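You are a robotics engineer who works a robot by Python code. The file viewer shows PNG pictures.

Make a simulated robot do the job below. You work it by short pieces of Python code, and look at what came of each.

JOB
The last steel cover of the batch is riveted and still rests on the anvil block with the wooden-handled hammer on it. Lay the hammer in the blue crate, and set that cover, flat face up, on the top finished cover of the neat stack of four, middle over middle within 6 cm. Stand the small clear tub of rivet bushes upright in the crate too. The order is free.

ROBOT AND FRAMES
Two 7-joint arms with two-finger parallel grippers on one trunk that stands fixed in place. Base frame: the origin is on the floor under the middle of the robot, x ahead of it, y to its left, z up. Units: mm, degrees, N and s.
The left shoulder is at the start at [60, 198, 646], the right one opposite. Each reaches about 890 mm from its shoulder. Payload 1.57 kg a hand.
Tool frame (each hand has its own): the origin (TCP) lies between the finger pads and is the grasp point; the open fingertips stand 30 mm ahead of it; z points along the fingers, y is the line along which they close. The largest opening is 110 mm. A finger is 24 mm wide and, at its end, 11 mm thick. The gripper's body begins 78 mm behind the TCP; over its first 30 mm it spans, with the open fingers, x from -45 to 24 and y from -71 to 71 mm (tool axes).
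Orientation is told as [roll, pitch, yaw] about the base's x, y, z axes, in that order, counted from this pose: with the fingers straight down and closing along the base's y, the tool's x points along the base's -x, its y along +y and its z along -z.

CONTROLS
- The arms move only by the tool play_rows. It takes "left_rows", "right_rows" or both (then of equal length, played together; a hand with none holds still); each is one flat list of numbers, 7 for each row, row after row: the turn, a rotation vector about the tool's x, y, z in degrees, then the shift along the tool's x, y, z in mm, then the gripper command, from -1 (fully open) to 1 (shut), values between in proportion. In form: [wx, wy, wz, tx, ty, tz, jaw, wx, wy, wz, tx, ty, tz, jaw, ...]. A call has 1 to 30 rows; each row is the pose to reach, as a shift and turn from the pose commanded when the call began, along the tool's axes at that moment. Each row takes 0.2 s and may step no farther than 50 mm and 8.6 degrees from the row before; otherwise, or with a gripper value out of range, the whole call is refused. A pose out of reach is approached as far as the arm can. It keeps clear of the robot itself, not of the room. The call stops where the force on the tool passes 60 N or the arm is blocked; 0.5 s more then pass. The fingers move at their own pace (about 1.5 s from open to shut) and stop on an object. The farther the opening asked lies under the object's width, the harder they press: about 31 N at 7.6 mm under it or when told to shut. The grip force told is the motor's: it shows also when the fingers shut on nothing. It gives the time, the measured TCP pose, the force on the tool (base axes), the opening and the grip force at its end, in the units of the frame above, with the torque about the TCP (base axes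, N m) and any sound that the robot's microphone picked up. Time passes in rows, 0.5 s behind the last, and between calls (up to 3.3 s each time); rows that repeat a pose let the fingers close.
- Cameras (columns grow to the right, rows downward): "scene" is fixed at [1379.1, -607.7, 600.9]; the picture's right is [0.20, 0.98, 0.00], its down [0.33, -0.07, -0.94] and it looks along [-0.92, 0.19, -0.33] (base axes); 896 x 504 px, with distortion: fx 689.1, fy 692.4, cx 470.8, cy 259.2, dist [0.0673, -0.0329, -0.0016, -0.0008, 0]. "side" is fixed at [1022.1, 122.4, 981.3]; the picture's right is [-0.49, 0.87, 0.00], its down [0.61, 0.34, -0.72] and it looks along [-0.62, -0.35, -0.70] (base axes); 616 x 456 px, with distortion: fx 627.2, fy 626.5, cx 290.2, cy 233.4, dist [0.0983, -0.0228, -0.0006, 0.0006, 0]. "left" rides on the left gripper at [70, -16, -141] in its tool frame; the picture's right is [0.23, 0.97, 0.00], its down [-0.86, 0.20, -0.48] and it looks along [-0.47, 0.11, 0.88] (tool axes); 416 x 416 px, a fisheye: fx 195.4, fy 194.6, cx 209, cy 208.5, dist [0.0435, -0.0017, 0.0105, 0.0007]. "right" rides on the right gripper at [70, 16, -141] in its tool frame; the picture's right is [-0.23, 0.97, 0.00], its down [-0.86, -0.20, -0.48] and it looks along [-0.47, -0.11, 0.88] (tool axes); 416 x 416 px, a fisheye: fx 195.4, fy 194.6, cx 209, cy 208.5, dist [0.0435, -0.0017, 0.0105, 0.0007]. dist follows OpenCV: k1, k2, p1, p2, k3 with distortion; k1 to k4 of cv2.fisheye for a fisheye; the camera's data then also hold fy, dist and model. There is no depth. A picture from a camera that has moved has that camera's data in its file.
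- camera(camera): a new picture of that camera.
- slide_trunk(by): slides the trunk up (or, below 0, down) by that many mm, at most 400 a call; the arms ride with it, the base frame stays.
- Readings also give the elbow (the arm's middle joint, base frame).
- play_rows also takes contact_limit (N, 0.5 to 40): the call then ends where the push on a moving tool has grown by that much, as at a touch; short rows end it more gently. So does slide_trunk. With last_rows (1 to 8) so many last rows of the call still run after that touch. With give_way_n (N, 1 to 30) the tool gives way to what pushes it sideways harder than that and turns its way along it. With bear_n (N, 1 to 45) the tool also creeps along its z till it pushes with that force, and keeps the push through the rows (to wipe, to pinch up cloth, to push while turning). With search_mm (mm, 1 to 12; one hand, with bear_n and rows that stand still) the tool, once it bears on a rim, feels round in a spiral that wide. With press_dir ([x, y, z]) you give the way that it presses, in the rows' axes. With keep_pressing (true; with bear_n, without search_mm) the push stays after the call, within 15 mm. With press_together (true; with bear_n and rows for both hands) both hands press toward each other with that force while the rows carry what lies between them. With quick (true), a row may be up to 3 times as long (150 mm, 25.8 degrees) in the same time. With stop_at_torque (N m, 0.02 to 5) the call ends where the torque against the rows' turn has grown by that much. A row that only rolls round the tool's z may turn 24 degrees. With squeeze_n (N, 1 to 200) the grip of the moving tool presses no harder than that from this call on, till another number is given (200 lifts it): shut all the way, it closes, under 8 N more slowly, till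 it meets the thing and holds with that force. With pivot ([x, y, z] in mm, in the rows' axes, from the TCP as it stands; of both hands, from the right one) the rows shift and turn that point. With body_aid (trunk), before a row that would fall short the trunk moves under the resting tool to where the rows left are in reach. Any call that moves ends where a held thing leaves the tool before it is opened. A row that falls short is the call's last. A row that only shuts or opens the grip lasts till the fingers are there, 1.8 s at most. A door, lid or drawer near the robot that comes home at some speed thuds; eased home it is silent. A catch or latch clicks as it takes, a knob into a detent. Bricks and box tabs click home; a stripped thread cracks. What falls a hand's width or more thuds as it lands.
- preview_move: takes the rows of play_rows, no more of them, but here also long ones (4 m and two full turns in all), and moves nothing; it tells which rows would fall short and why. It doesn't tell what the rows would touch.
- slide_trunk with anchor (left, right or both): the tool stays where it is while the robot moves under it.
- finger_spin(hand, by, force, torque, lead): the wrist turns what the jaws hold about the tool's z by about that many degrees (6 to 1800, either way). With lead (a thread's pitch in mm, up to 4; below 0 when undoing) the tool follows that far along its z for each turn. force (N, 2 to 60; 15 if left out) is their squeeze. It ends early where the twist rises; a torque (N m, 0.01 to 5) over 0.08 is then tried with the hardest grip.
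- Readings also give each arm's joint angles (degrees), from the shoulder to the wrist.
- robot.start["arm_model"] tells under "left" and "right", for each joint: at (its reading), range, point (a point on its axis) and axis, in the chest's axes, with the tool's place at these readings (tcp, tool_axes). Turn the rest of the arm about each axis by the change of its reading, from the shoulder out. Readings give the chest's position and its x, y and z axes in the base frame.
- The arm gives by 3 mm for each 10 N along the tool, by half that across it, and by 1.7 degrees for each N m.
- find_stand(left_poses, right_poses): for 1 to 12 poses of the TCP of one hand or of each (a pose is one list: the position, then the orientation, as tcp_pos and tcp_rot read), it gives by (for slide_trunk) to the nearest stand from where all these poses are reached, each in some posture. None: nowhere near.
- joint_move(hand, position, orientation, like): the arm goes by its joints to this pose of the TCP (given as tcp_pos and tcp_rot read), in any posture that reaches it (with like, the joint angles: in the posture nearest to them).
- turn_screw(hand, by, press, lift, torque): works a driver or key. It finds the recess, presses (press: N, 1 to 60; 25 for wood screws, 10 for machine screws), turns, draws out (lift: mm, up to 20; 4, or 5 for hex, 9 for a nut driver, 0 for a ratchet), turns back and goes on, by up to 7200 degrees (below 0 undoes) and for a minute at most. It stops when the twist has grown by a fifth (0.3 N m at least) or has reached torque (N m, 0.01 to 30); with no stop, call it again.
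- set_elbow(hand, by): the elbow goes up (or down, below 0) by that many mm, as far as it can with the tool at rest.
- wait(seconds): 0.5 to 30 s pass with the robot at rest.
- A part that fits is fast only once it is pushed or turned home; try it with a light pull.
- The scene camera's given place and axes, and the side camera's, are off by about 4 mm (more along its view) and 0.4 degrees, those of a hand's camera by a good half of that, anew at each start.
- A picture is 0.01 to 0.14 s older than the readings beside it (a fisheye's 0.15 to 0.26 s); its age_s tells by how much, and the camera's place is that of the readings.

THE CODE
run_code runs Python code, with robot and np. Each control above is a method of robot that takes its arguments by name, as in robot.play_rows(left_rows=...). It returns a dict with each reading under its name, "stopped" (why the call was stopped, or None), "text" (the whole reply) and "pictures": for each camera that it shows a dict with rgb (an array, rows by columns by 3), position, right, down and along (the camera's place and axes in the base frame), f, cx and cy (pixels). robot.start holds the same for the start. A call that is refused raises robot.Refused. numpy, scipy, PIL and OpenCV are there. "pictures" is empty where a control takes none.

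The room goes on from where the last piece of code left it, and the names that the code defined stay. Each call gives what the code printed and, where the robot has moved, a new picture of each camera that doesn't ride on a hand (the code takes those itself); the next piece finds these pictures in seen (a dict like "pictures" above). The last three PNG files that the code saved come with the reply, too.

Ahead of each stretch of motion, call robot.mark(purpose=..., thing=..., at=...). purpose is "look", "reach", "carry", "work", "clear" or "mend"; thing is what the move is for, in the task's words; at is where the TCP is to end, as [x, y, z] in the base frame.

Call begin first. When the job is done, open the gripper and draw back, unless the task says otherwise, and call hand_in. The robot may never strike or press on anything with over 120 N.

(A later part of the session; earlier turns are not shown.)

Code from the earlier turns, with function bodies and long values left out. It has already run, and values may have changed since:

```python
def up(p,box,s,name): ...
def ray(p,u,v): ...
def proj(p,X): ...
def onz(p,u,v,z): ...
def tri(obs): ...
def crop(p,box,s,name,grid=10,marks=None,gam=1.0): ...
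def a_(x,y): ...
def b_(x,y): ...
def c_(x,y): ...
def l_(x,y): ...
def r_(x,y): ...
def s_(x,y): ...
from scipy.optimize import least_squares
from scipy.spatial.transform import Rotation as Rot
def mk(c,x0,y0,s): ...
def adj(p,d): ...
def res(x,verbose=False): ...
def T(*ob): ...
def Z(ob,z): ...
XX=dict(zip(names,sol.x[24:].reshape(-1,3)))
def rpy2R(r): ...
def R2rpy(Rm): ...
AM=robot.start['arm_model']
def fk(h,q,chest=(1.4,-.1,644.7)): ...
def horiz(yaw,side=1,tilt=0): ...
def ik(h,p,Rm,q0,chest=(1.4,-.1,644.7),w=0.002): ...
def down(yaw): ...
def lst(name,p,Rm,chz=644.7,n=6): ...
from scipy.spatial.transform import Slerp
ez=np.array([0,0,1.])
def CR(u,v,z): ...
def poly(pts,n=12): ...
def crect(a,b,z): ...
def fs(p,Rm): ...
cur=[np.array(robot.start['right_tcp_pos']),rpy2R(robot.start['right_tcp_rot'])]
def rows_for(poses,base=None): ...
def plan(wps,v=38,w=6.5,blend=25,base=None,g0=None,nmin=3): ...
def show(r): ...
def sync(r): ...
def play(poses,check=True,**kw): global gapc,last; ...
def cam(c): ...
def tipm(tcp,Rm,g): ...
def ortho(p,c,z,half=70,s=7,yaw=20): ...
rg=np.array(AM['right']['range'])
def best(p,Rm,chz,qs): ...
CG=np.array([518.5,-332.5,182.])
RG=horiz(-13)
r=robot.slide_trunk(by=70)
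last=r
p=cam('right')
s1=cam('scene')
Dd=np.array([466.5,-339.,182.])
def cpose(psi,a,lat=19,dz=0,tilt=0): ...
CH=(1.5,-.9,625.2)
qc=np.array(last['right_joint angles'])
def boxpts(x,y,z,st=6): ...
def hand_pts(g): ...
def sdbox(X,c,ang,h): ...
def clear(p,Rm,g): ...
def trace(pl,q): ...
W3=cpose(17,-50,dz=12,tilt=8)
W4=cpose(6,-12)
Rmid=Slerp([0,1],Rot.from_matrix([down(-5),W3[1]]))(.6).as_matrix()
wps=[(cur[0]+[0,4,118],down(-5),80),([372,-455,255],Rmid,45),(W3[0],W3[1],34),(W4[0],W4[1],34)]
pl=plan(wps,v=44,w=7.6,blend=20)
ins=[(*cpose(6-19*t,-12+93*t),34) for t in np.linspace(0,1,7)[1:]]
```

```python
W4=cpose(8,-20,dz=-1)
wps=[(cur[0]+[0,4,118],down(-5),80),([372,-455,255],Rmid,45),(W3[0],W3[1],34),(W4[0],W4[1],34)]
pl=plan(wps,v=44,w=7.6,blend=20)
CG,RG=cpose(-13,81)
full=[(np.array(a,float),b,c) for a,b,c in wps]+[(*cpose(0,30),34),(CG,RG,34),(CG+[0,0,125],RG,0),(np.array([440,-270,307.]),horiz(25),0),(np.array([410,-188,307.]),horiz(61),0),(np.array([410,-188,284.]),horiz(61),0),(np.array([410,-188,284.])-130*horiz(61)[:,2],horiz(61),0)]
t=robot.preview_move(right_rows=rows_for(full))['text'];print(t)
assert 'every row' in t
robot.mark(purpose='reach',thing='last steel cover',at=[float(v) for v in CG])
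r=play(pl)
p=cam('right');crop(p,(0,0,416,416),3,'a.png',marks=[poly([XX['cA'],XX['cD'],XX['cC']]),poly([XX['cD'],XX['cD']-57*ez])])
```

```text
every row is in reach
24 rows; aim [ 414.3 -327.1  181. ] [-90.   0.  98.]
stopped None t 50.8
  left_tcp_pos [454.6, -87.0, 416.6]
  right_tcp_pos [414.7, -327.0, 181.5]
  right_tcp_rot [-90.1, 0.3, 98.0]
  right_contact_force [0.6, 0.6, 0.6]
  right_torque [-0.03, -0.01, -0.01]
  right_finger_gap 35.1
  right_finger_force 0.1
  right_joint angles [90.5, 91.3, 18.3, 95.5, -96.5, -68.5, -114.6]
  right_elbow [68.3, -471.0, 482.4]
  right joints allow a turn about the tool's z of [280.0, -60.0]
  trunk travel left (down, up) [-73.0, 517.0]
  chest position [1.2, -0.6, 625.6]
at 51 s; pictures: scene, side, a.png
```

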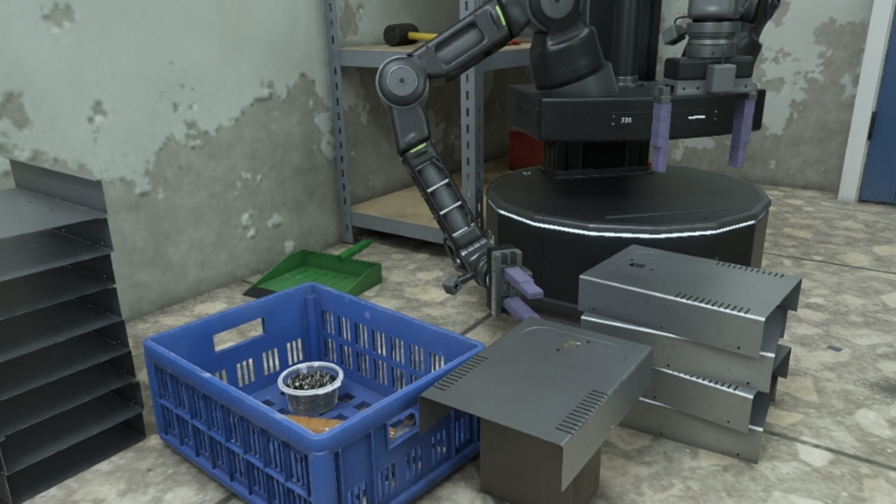

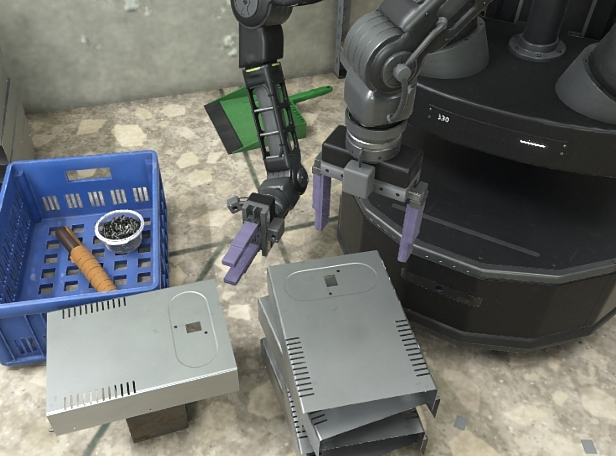

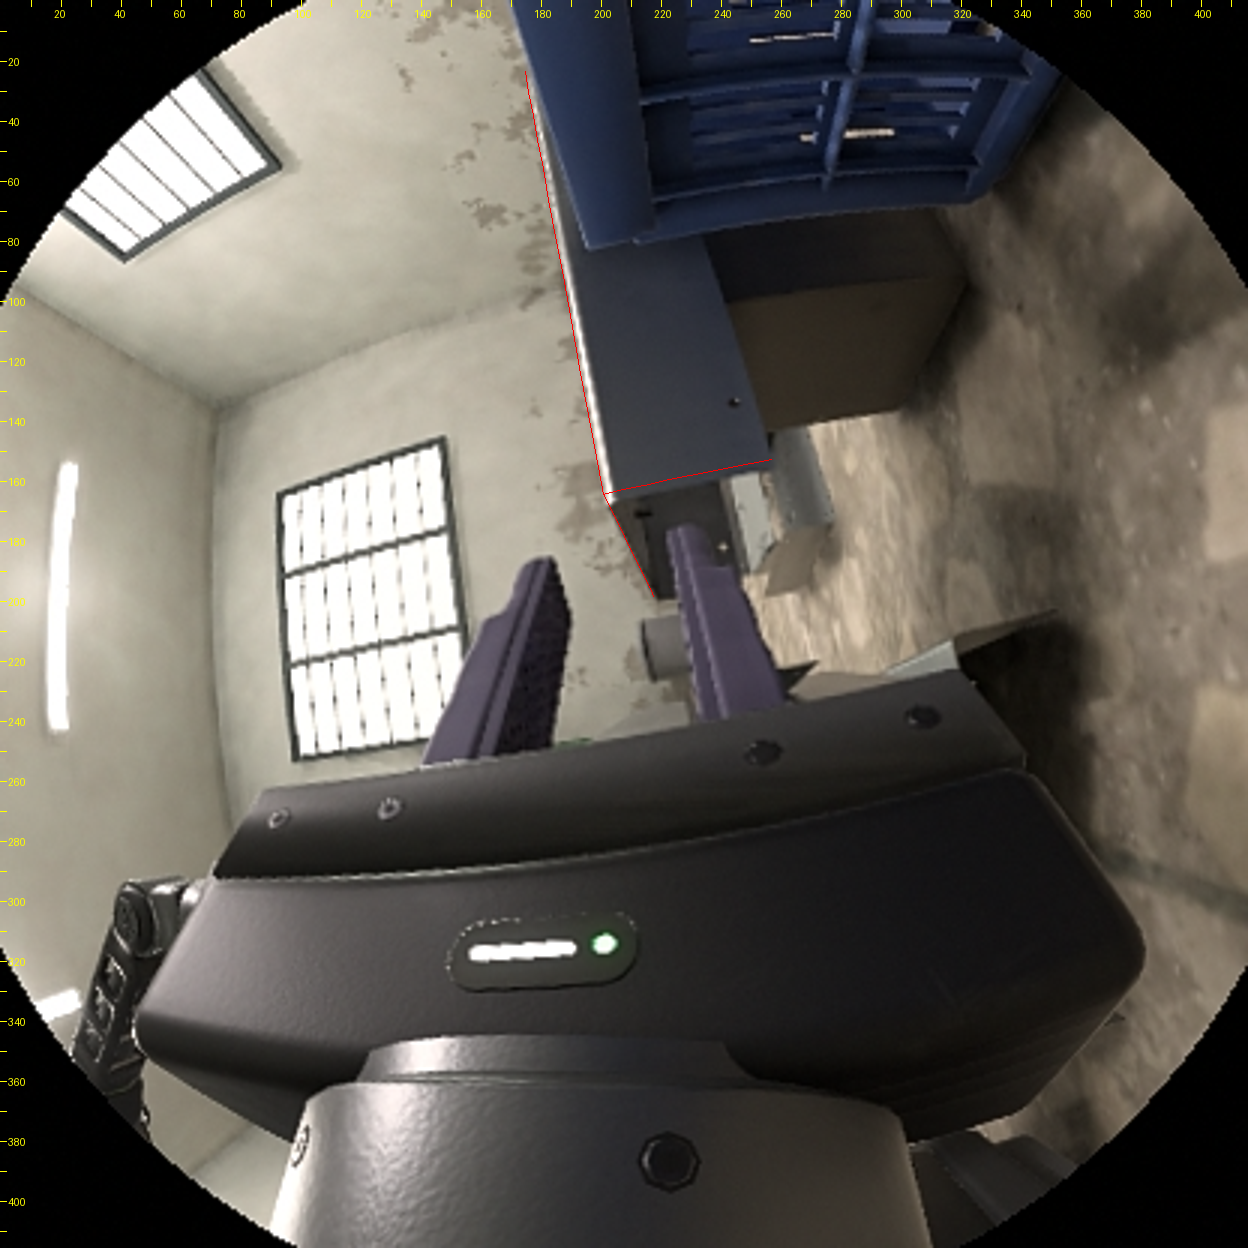

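```python
tcp=np.array(last['right_tcp_pos']);Rm=rpy2R(last['right_tcp_rot'])
M=tipm(tcp,Rm,35)+[poly([XX['cA'],XX['cD'],XX['cC']]),poly([XX['cD'],XX['cD']-57*ez]),poly([XX['sB'],XX['sA'],XX['sD']])]
l1=cam('left');crop(l1,(20,40,200,220),6,'a.png',marks=M)
d1=cam('side');crop(d1,(170,180,330,340),7,'b.png',marks=M)
ins=[(*cpose(8-21*t**1.35,-20+101*t,lat=19.5,dz=-1.3),34) for t in (.07,.2,.35,.5,.64,.77,.88,.96,1)]
trace(ins,np.array(last['right_joint angles']))
print(robot.preview_move(right_rows=rows_for(ins))['text'])
```

```text
[ 421. -325.  181.] [ 180. -357.  181.] [  90.   92.   19.   95.  -96.  -68. -115.] 0.0 {'stack': 54, 'crate': 106, 'top': 21, 'fl': 15, 'anvil': 106, 'base': 42}
[ 435. -323.  181.] [ 193. -346.  181.] [  90.   94.   21.   95.  -93.  -67. -117.] 0.0 {'stack': 51, 'crate': 99, 'top': 16, 'fl': 7, 'anvil': 95, 'base': 37}
[ 451. -320.  181.] [ 208. -333.  181.] [  89.   96.   23.   95.  -90.  -66. -120.] 0.0 {'stack': 51, 'crate': 92, 'top': 15, 'fl': 7, 'anvil': 83, 'base': 31}
[ 467. -320.  181.] [ 224. -318.  181.] [  89.   98.   25.   95.  -86.  -65. -124.] 0.0 {'stack': 49, 'crate': 85, 'top': 15, 'fl': 7, 'anvil': 71, 'base': 27}
[ 482. -320.  181.] [ 240. -306.  181.] [  89.  100.   27.   94.  -83.  -65. -127.] 0.0 {'stack': 34, 'crate': 79, 'top': 15, 'fl': 7, 'anvil': 59, 'base': 25}
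[ 496. -323.  181.] [ 255. -294.  181.] [  88.  102.   30.   93.  -80.  -65. -130.] 0.0 {'stack': 20, 'crate': 74, 'top': 15, 'fl': 7, 'anvil': 47, 'base': 26}
[ 508. -326.  181.] [ 269. -285.  181.] [  87.  104.   32.   92.  -77.  -65. -132.] 0.0 {'stack': 15, 'crate': 70, 'top': 15, 'fl': 7, 'anvil': 36, 'base': 29}
[ 516. -330.  181.] [ 279. -280.  181.] [  87.  106.   33.   91.  -76.  -65. -134.] 0.0 {'stack': 13, 'crate': 67, 'top': 15, 'fl': 7, 'anvil': 27, 'base': 33}
[ 521. -331.  181.] [ 284. -277.  181.] [  87.  107.   34.   91.  -75.  -66. -135.] 0.0 {'stack': 12, 'crate': 66, 'top': 15, 'fl': 7, 'anvil': 23, 'base': 36}
every row is in reach
at 51 s; pictures: scene, side, a.png, b.png
```

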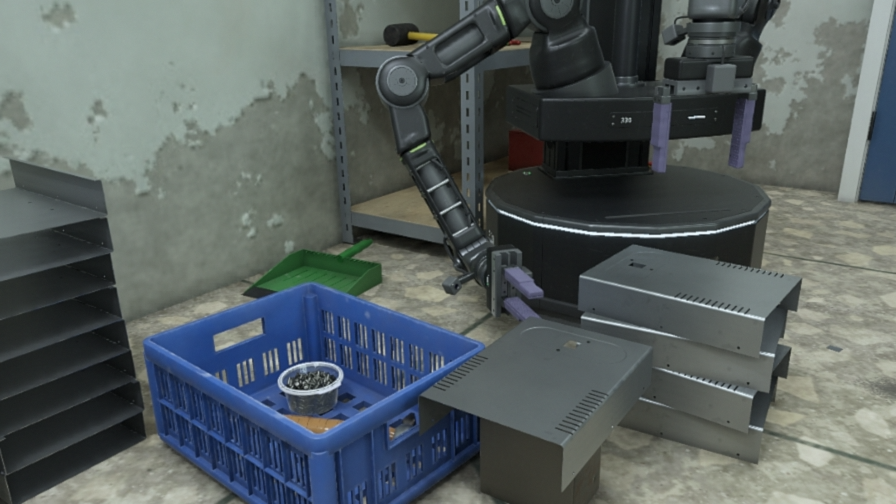

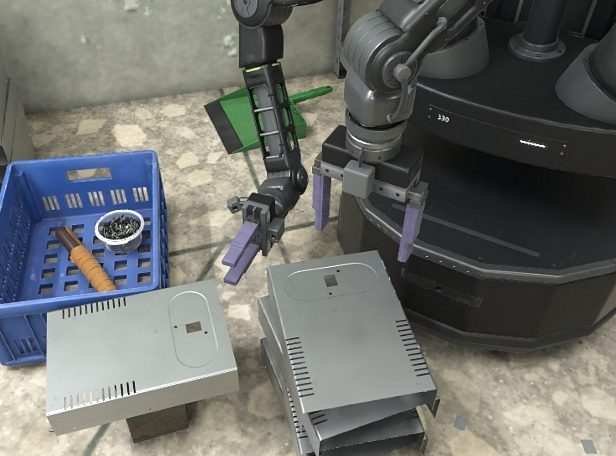

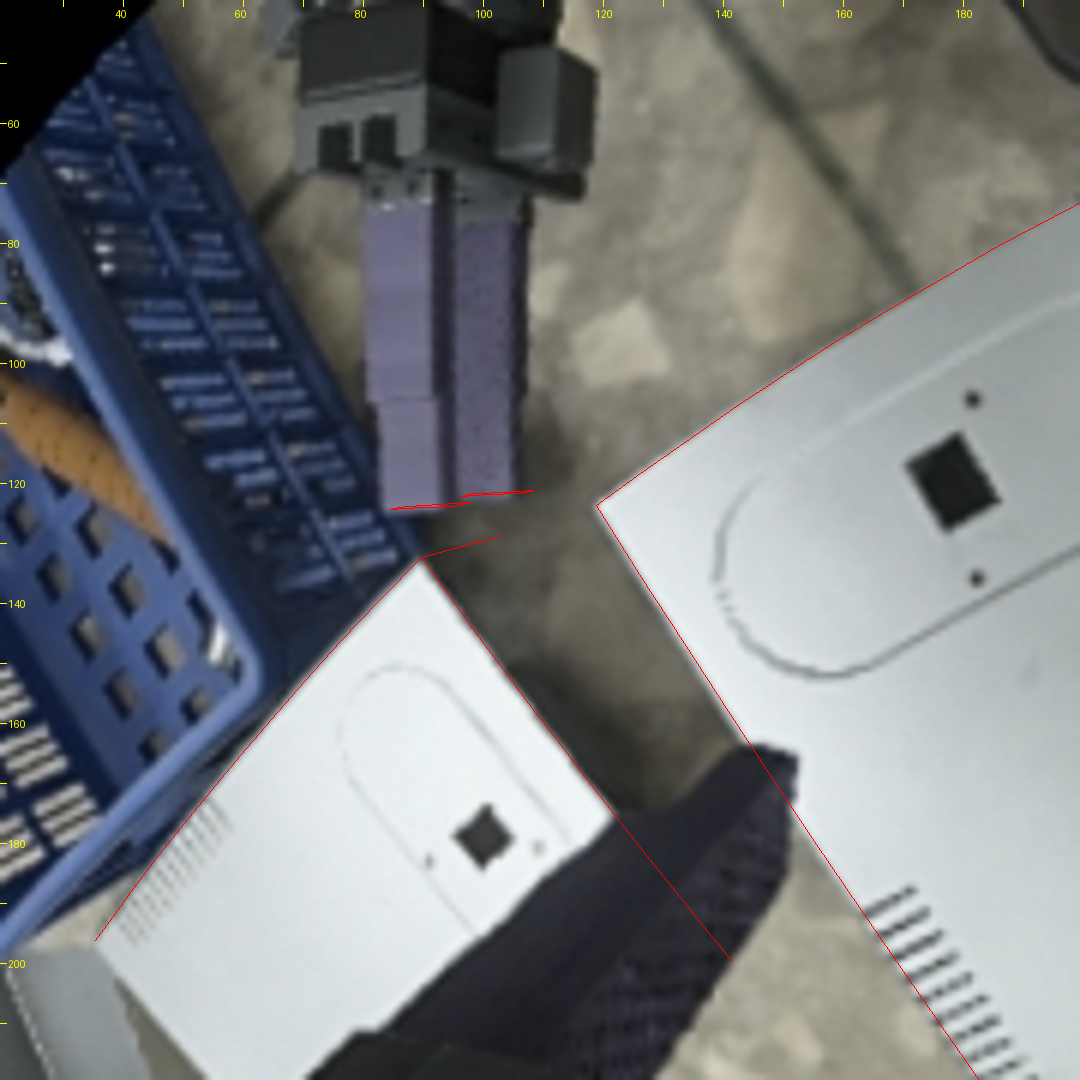

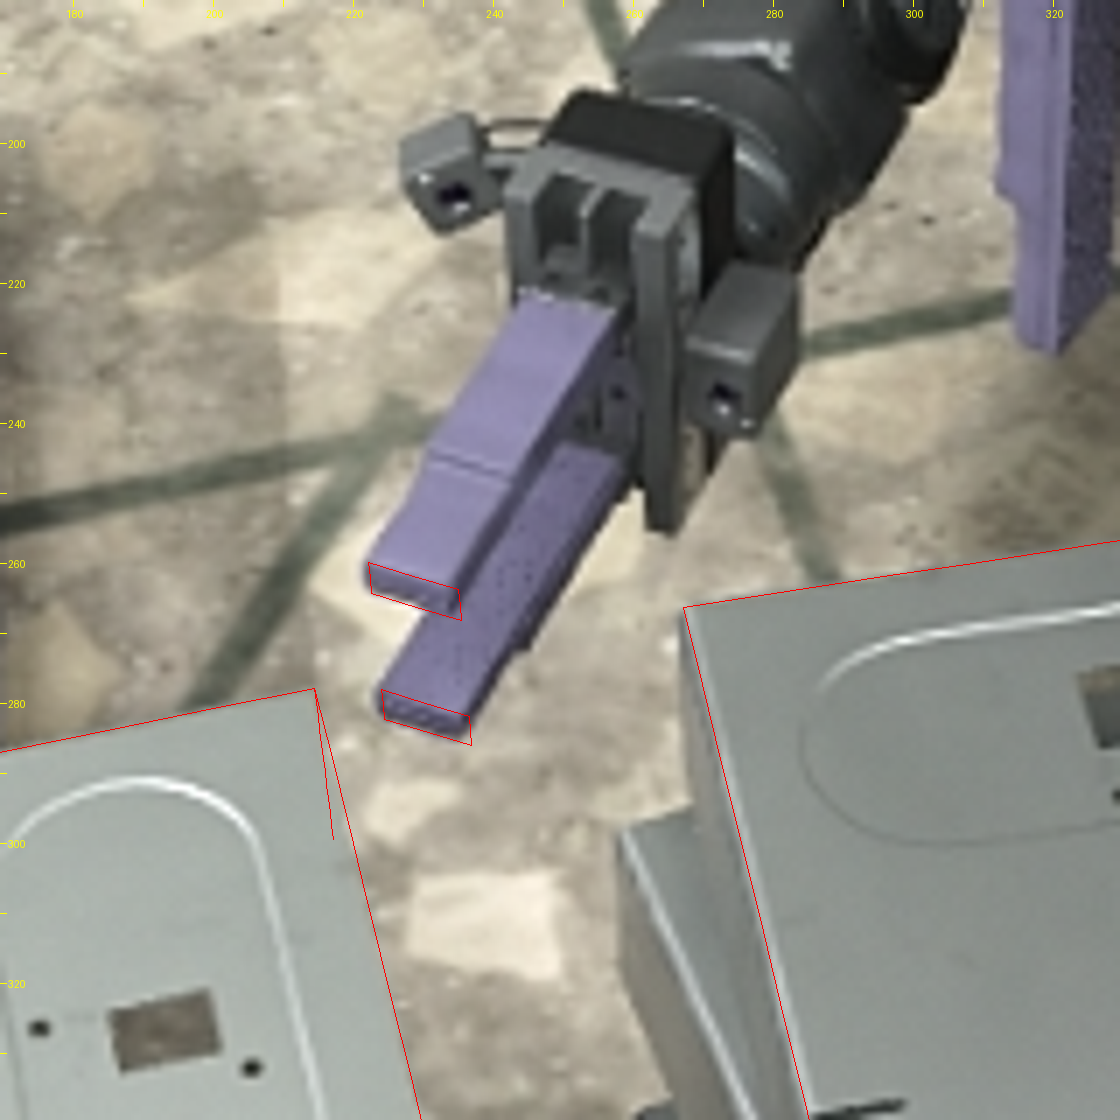

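```python
ins=[(*cpose(8-21*t**1.35,-20+103*t,lat=20.5,dz=-1.0),34 if t<.6 else 24) for t in (.07,.2,.35,.5,.64,.77,.88,.96,1)]
r=play(ins,contact_limit=5)
tcp=np.array(last['right_tcp_pos']);Rm=rpy2R(last['right_tcp_rot'])
M=[poly([XX['cA'],XX['cD'],XX['cC']]),poly([XX['sB'],XX['sA'],XX['sD']])]
l1=cam('left');crop(l1,(20,60,200,220),5,'a.png',marks=M)
d1=cam('side');crop(d1,(150,200,330,360),6,'b.png',marks=M)
p=cam('right');crop(p,(110,90,310,290),5,'c.png',gam=.7)
```

```text
9 rows; aim [ 522.8 -330.9  181. ] [-90.   0.  77.]
stopped None t 55.6
  left_tcp_pos [454.6, -87.0, 416.5]
  right_tcp_pos [523.5, -332.4, 180.9]
  right_tcp_rot [-90.0, -0.2, 77.1]
  right_contact_force [0.0, 0.2, -0.3]
  right_torque [0.01, 0.0, -0.02]
  right_finger_gap 24.0
  right_finger_force 0.1
  right_joint angles [86.1, 106.3, 34.5, 90.5, -74.4, -65.4, -134.6]
  right_elbow [100.2, -429.3, 418.9]
  right joints allow a turn about the tool's z of [310.0, -40.0]
  trunk travel left (down, up) [-73.0, 517.0]
  chest position [-0.1, -0.4, 624.4]
at 56 s; pictures: scene, side, a.png, b.png, c.png
```

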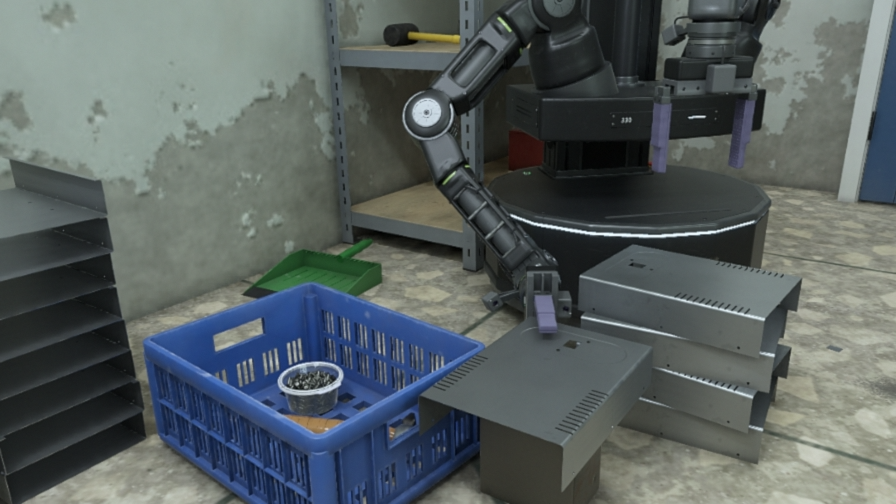

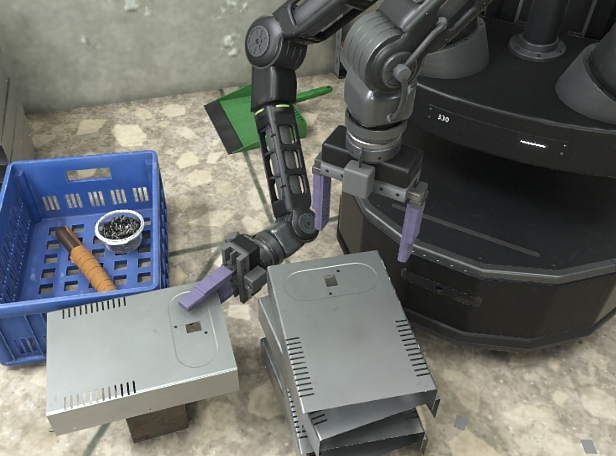

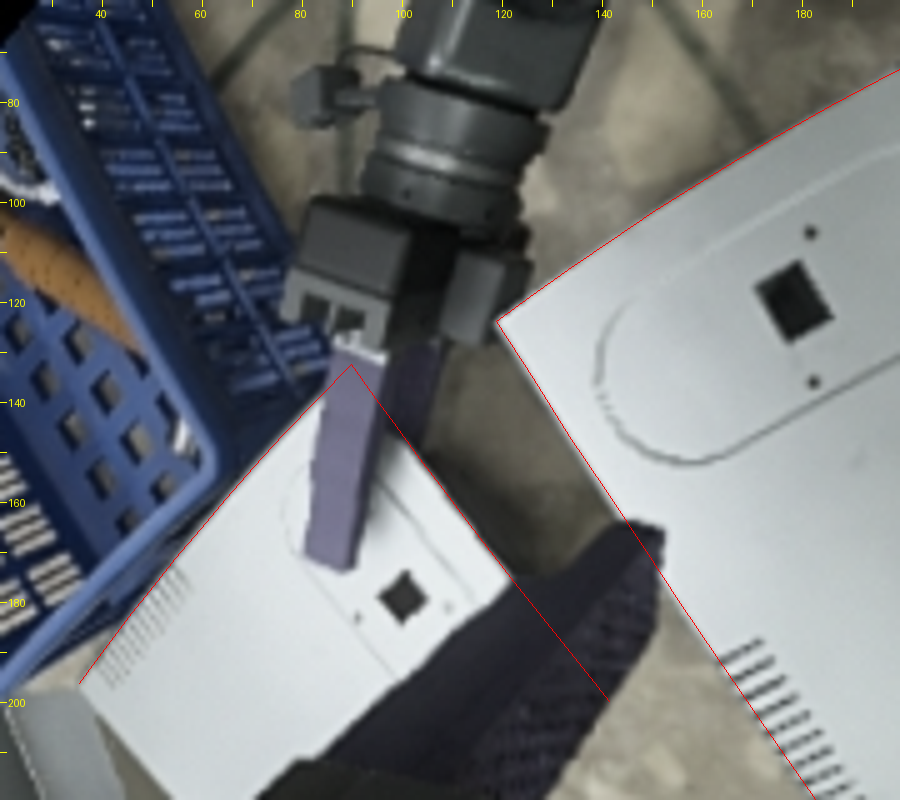

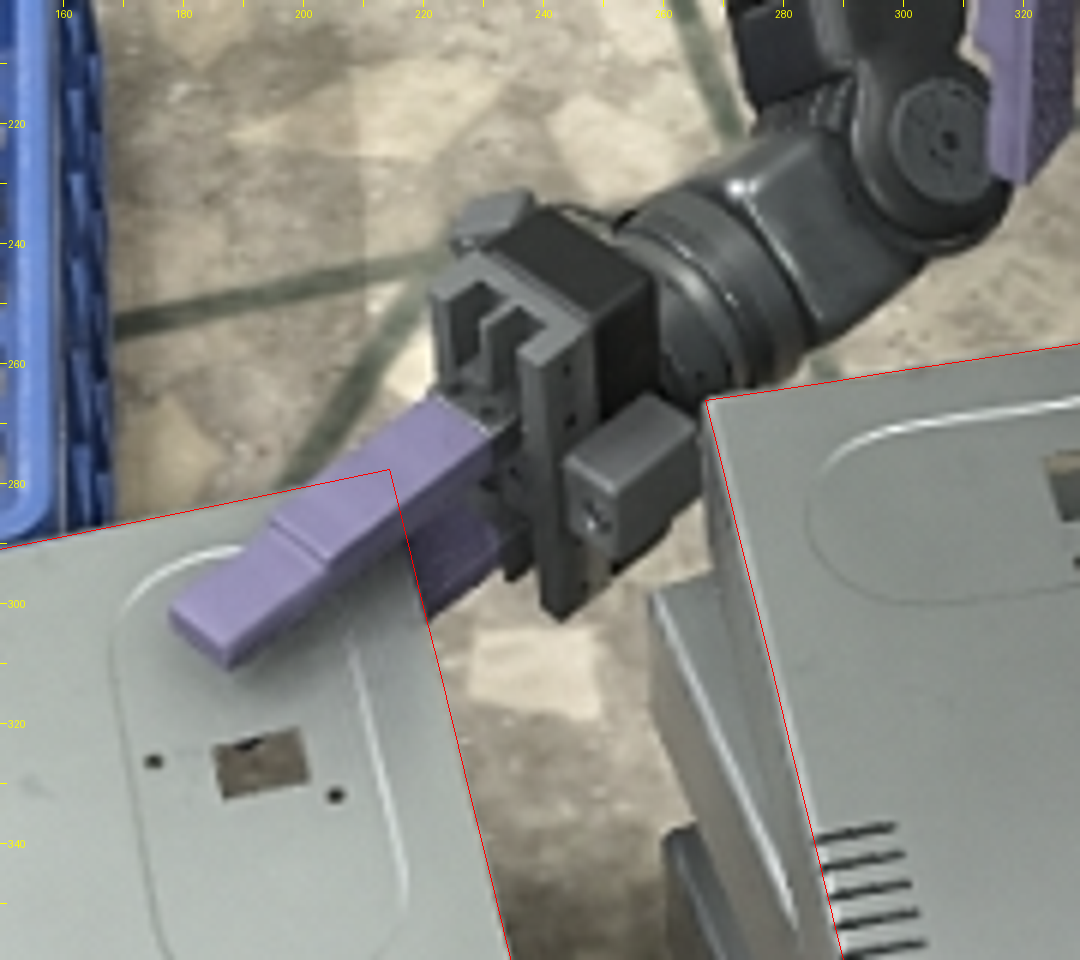

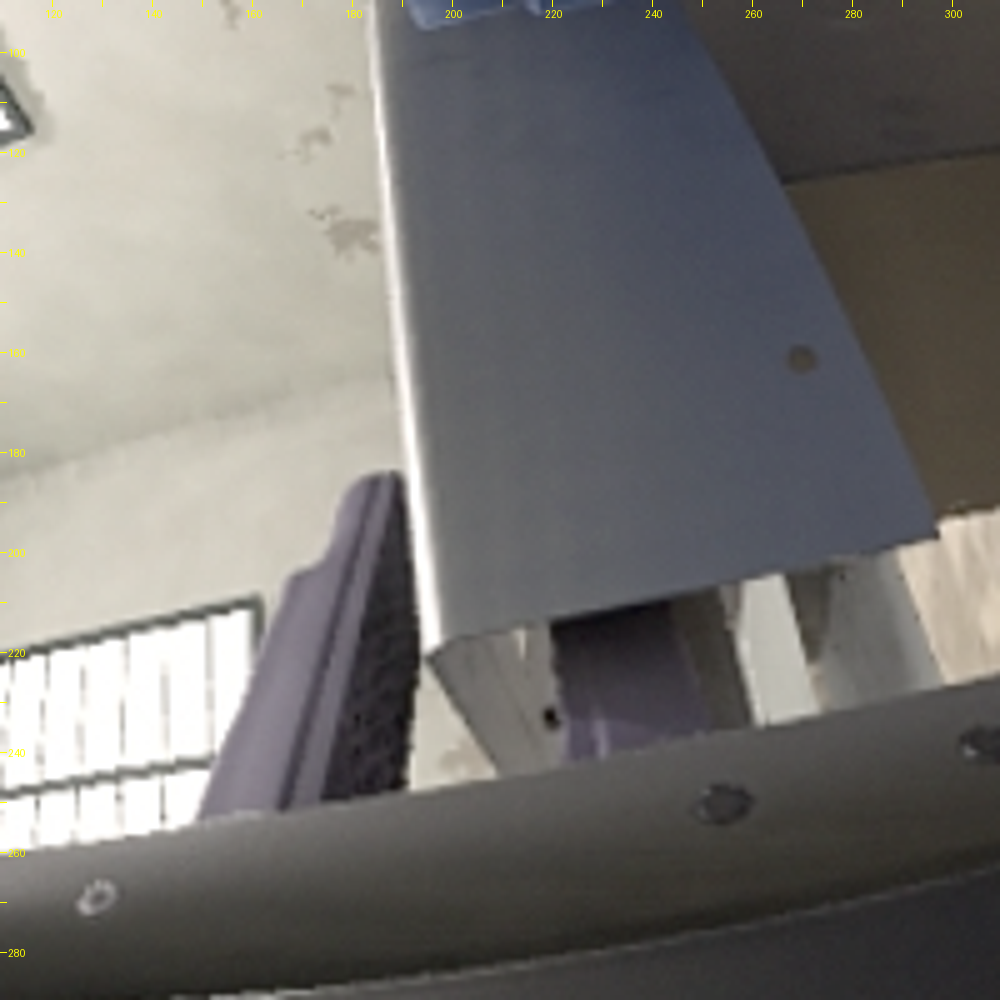

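```python
CG=cur[0].copy();RG=cur[1].copy()
r=play([(CG,RG,0)])
tG=np.array(r['right_tcp_pos']);RtG=rpy2R(r['right_tcp_rot']);pC0=cam('right')
if r['stopped'] is None and r['right_finger_force']>15:
    robot.mark(purpose='carry',thing='last steel cover',at=[412.,-185.,285.])
    r=play([(CG+[0,0,z],RG,0) for z in (3,8,14,20,24)])
p=cam('right');crop(p,(110,90,310,290),5,'c.png',gam=.7)
s1=cam('scene');crop(s1,(400,260,680,504),4,'a.png',gam=.8)
d1=cam('side');crop(d1,(20,230,280,456),4,'b.png')
```

```text
1 rows; aim [ 522.8 -330.9  181. ] [-90.   0.  77.]
stopped None t 56.3
  left_tcp_pos [454.6, -86.9, 416.5]
  right_tcp_pos [523.7, -332.6, 180.7]
  right_tcp_rot [-89.9, -0.1, 77.1]
  right_contact_force [0.0, 0.1, -0.1]
  right_mean force [-0.1, 0.09, -0.05]
  right_torque [-0.13, -0.04, 0.03]
  right_finger_gap 1.6
  right_finger_force 31.1
  right_joint angles [86.1, 106.3, 34.6, 90.5, -74.4, -65.3, -134.7]
  right_elbow [100.2, -429.3, 418.9]
  right joints allow a turn about the tool's z of [310.0, -40.0]
  trunk travel left (down, up) [-73.0, 517.0]
  chest position [-0.1, -0.4, 624.4]
5 rows; aim [ 522.8 -330.9  205. ] [-90.   0.  77.]
stopped None t 57.6
  left_tcp_pos [454.6, -86.9, 416.6]
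  right_tcp_pos [524.6, -331.3, 205.9]
  right_tcp_rot [-89.9, -0.3, 77.0]
  right_contact_force [-0.2, 0.8, -5.2]
  right_torque [0.16, 0.47, 0.0]
  right_finger_gap 1.6
  right_finger_force 31.8
  right_joint angles [88.1, 103.8, 36.0, 96.5, -72.7, -64.2, -138.1]
  right_elbow [88.8, -437.6, 430.1]
  right joints allow a turn about the tool's z of [310.0, -40.0]
  trunk travel left (down, up) [-73.0, 517.0]
  chest position [0.1, -0.5, 623.9]
at 58 s; pictures: scene, side, c.png, a.png, b.png
```

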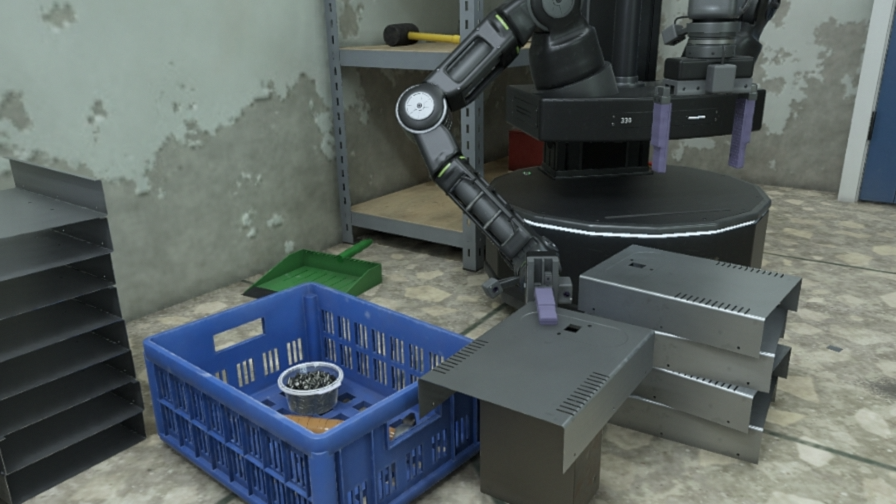

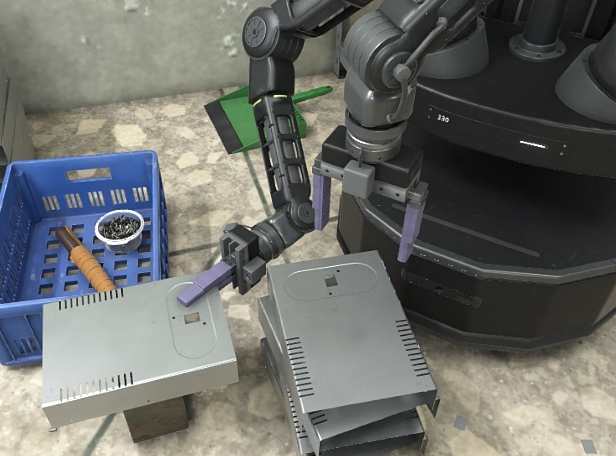

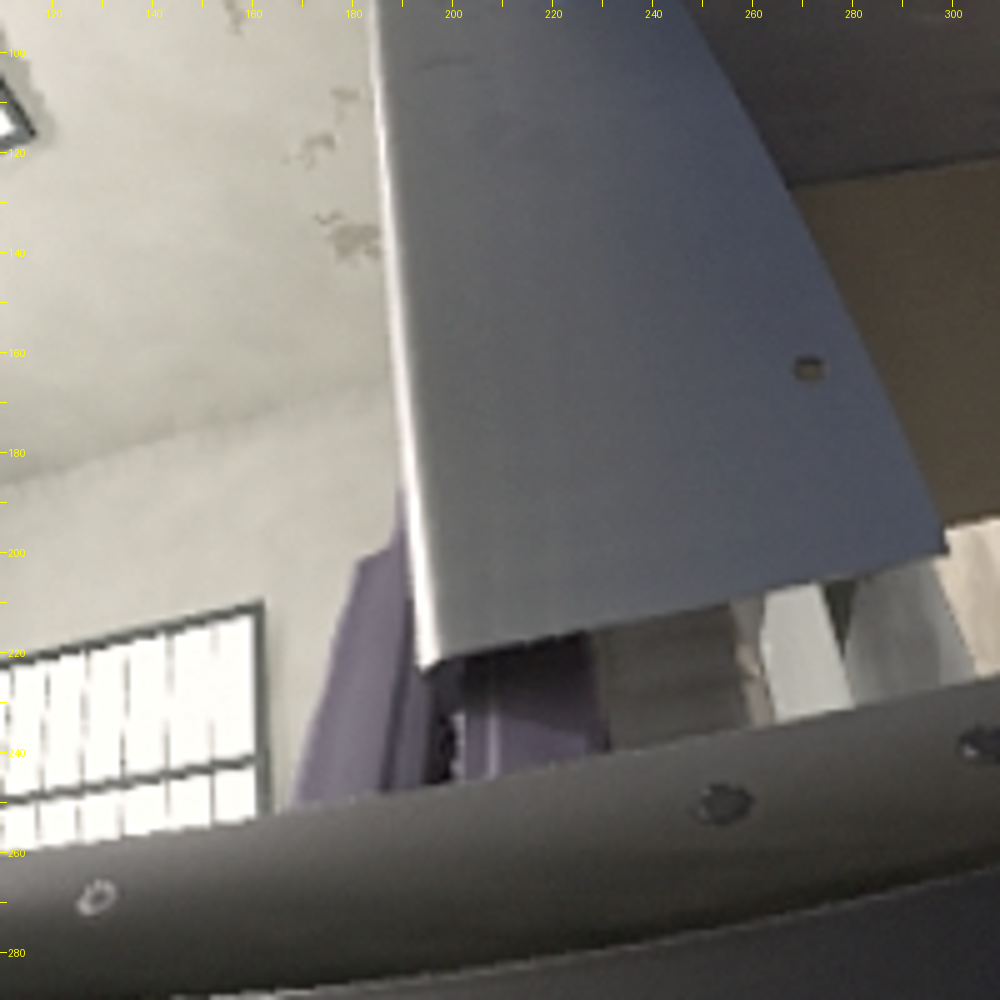

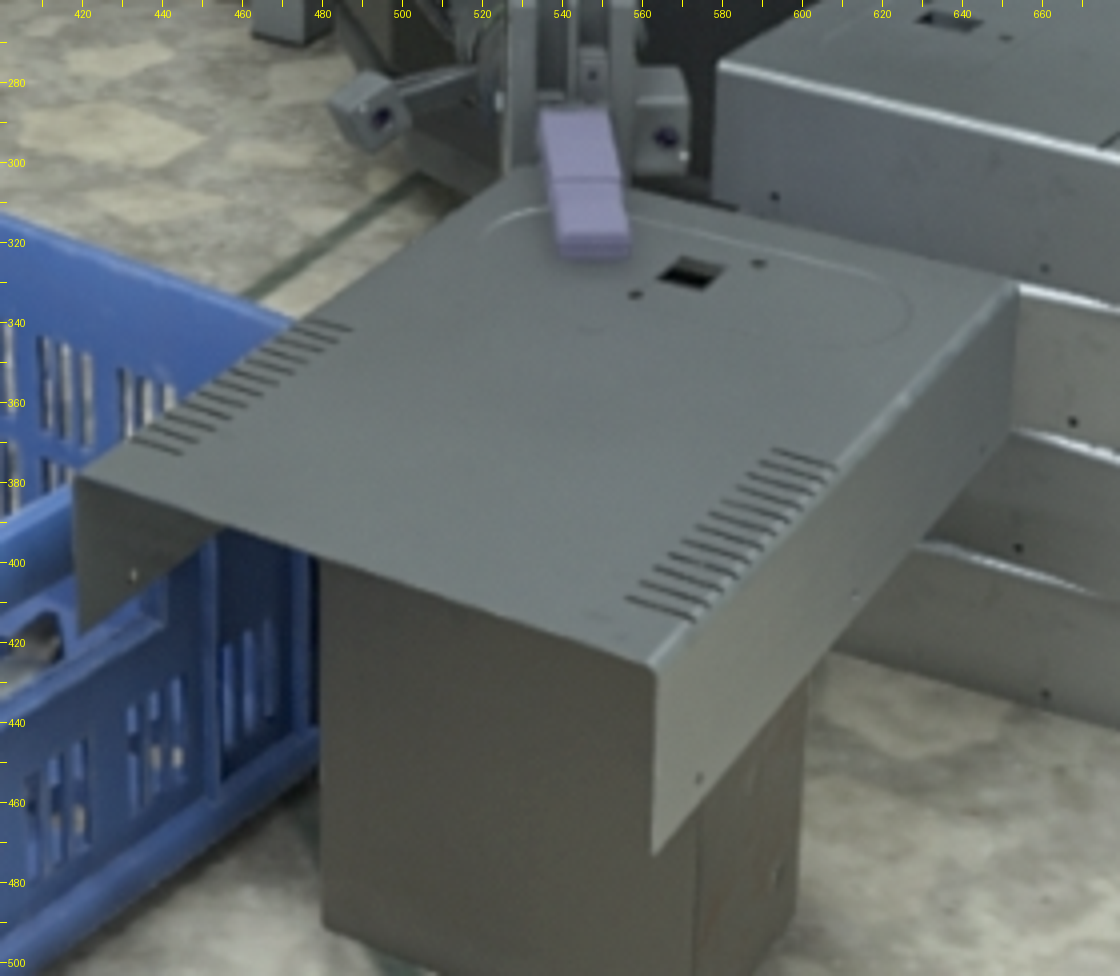

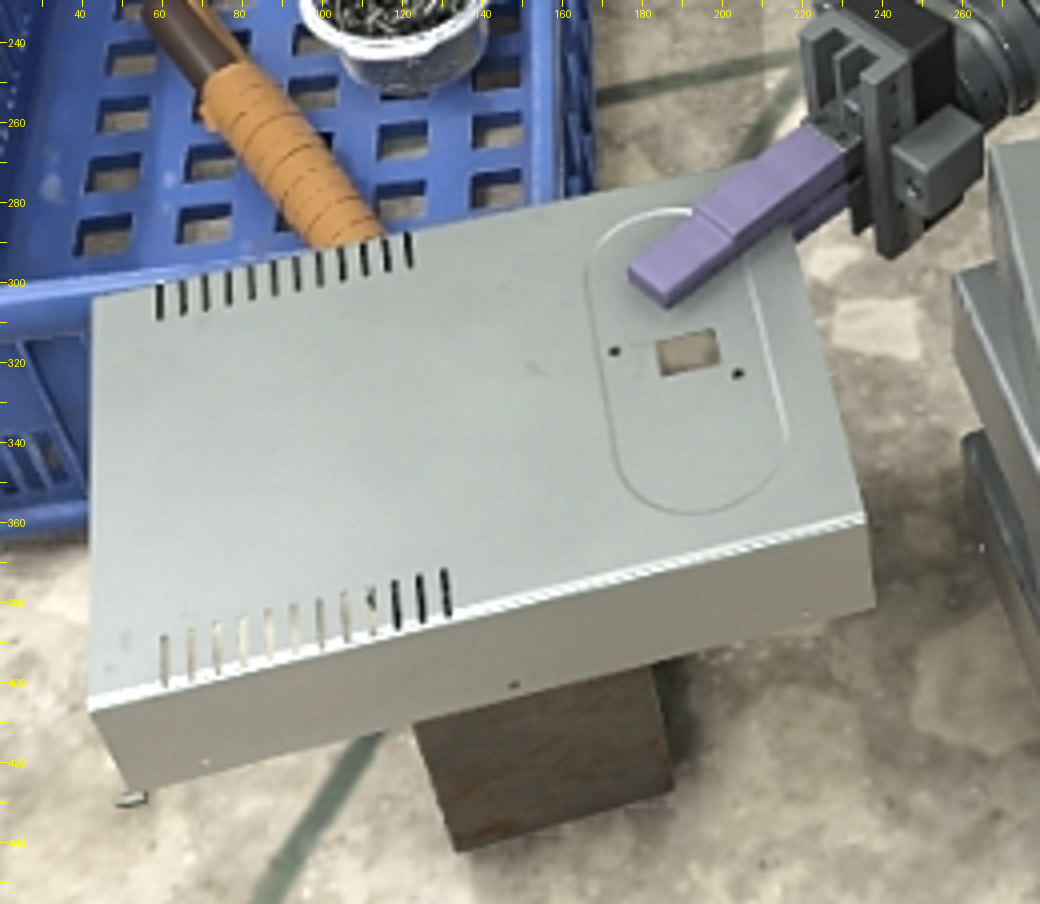

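```python
def A_(x,y): return (s1,400+x/4-.5,260+y/4-.5)
def B_(x,y): return (d1,20+x/4-.5,230+y/4-.5)
cA=tri([A_(74,472),B_(92,298)]);cB=tri([A_(655,666),B_(88,705)]);cC=tri([A_(1019,283),B_(866,517)]);ch=tri([A_(692,273),B_(688,352)])
print(cA,cB,cC,ch)
tcp=np.array(last['right_tcp_pos']);Rm=rpy2R(last['right_tcp_rot'])
cen=(cA[0]+cC[0])/2;ang=np.degrees(np.arctan2(*(cB[0]-cC[0])[[1,0]]));print(cen,ang)
off=RG.T@(cen-tcp);print(off)
SC=np.mean([XX[k] for k in('sA','sB','sC','sD')],0);print(SC)
psi=-13+(29.5-ang);RP=horiz(psi);PP=SC+[0,0,57]-RP@off;print(psi,PP)
wps=[(np.r_[CG[:2]+[-2,-4],304],RG,0),(np.r_[PP[:2],304],RP,0)]
pl=plan(wps,v=28,w=5.5,blend=14)
cor=np.array([RG.T@(XX[k]-tG-[0,0,dz]) for dz in(0,57) for k in('cA','cB','cC','cD')])
fl=np.vstack([poly([cor[4],cor[7]],40),poly([cor[5],cor[6]],40)])
q=np.array(last['right_joint angles'])
for p_,R_,g_ in pl:
    q,e=ik('right',p_,R_,q,CH,w=.02);X=fl@R_.T+p_
    print(p_.round(),q.round(),clear(p_,R_,2)['stack'],clear(p_,R_,2)['base'],'cover-stack',sdbox(X,[475,-93,114],41,[135,93.5,114]).round(),'anvil',sdbox(X,[625.4,-369,90],-45,[46,66,91]).round())
print(len(pl),robot.preview_move(right_rows=rows_for(pl+[(PP,RP,0)]))['text'])
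```

```text
(array([ 658.6, -529.9,  205.1]), [0.8, 0.8]) (array([ 789.7, -397.3,  205.6]), [0.0, 0.0]) (array([ 599.1, -206.8,  206.7]), [0.3, 0.3]) (array([ 568.4, -309.4,  206. ]), [0.1, 0.1])
[ 628.85 -368.35  205.9 ] -44.984965684020445
[ 12.64926348   0.         109.91251582]
[474.93033495 -93.05056503 227.67920485]
61.48496568402044 [ 411.34446606 -183.59117623  284.67920485]
[ 523. -331.  216.] [  89.  103.   36.   99.  -72.  -64. -140.] 12 37 cover-stack 73.0 anvil 25.0
[ 522. -332.  237.] [  90.  100.   37.  103.  -70.  -64. -142.] 13 37 cover-stack 73.0 anvil 26.0
[ 522. -333.  263.] [  91.   98.   39.  109.  -68.  -64. -145.] 21 38 cover-stack 73.0 anvil 38.0
[ 521. -334.  289.] [  92.   95.   40.  114.  -65.  -63. -148.] 37 38 cover-stack 73.0 anvil 59.0
[ 517. -329.  303.] [  93.   92.   40.  117.  -65.  -62. -147.] 41 37 cover-stack 64.0 anvil 69.0
[ 509. -319.  304.] [  93.   89.   39.  118.  -69.  -59. -143.] 40 37 cover-stack 42.0 anvil 68.0
[ 502. -309.  304.] [  93.   86.   37.  118.  -74.  -56. -138.] 39 40 cover-stack 24.0 anvil 67.0
[ 494. -298.  304.] [  93.   83.   35.  118.  -79.  -55. -132.] 40 45 cover-stack 21.0 anvil 67.0
[ 486. -287.  304.] [  92.   81.   34.  118.  -84.  -53. -126.] 43 54 cover-stack 21.0 anvil 67.0
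[ 479. -277.  304.] [  90.   78.   32.  117.  -90.  -53. -121.] 47 64 cover-stack 21.0 anvil 67.0
[ 471. -266.  304.] [  88.   76.   30.  116.  -95.  -53. -115.] 50 75 cover-stack 21.0 anvil 67.0
[ 463. -255.  304.] [  86.   74.   28.  115. -100.  -54. -110.] 53 87 cover-stack 21.0 anvil 67.0
[ 455. -244.  304.] [  84.   72.   26.  114. -105.  -55. -105.] 55 100 cover-stack 21.0 anvil 67.0
[ 448. -234.  304.] [  81.   71.   24.  113. -110.  -56. -100.] 57 109 cover-stack 21.0 anvil 72.0
[ 440. -223.  304.] [  78.   70.   22.  111. -114.  -57.  -96.] 57 114 cover-stack 21.0 anvil 87.0
[ 432. -212.  304.] [  76.   69.   21.  110. -118.  -59.  -93.] 54 118 cover-stack 21.0 anvil 108.0
[ 424. -202.  304.] [  73.   69.   19.  109. -122.  -61.  -89.] 49 116 cover-stack 21.0 anvil 131.0
[ 418. -192.  304.] [  70.   68.   18.  107. -125.  -62.  -87.] 45 112 cover-stack 21.0 anvil 154.0
[ 413. -186.  304.] [  69.   68.   17.  106. -127.  -63.  -85.] 42 109 cover-stack 21.0 anvil 168.0
[ 411. -184.  304.] [  68.   68.   17.  106. -128.  -63.  -84.] 41 108 cover-stack 21.0 anvil 173.0
20 every row is in reach
at 58 s; pictures: scene, side
```

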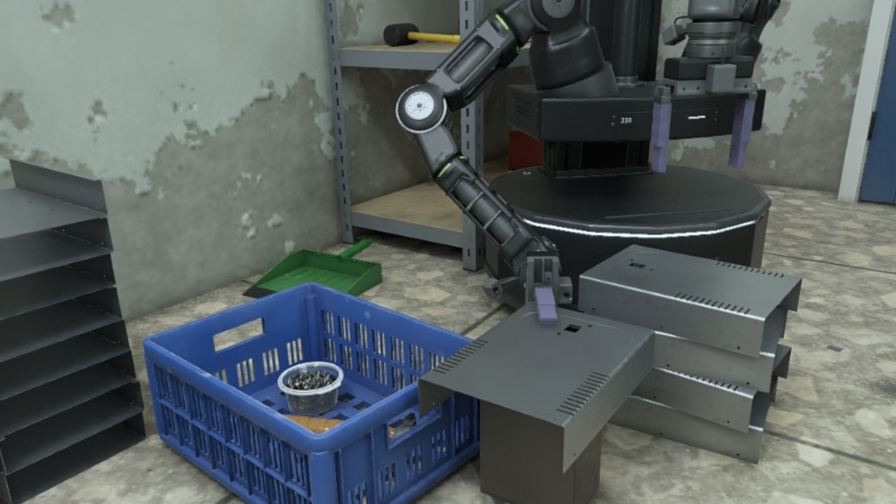

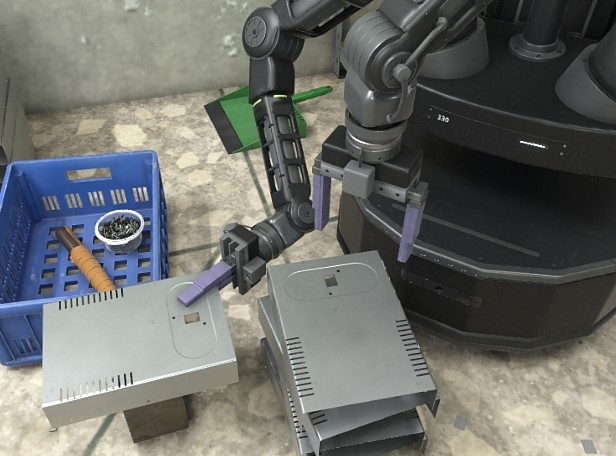

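```python
pl[-2]=(pl[-2][0]-[0,0,3],pl[-2][1],0);pl[-1]=(pl[-1][0]-[0,0,8],pl[-1][1],0)
r=play(pl)
a=np.radians(29.5);e1=np.array([np.cos(a),np.sin(a),0]);e2=np.array([-np.sin(a),np.cos(a),0])
def cov(z): return poly([np.r_[SC[:2],z]+135*i*e1+93.4*j*e2 for i,j in[(1,1),(1,-1),(-1,-1),(-1,1),(1,1)]])
M=[cov(r['right_tcp_pos'][2])]
s1=cam('scene');crop(s1,(540,170,840,400),4,'a.png',gam=.8,marks=M)
d1=cam('side');crop(d1,(240,200,480,456),4,'b.png',marks=M)
l1=cam('left');crop(l1,(80,30,320,270),4,'c.png',marks=M)
```

```text
20 rows; aim [ 411.3 -183.6  296. ] [-90.    0.  151.5]
stopped None t 62.2
  left_tcp_pos [454.6, -87.0, 416.5]
  right_tcp_pos [412.5, -185.6, 295.8]
  right_tcp_rot [-90.0, 0.2, 151.4]
  right_contact_force [0.4, 0.4, -4.9]
  right_torque [-0.35, 0.27, 0.05]
  right_finger_gap 1.6
  right_finger_force 30.5
  right_joint angles [68.6, 69.3, 17.3, 104.8, -129.1, -63.2, -84.4]
  right_elbow [179.5, -483.2, 600.9]
  right joints allow a turn about the tool's z of [260.0, -110.0]
  trunk travel left (down, up) [-73.0, 517.0]
  chest position [1.4, -1.9, 624.0]
at 62 s; pictures: scene, side, a.png, b.png, c.png
```

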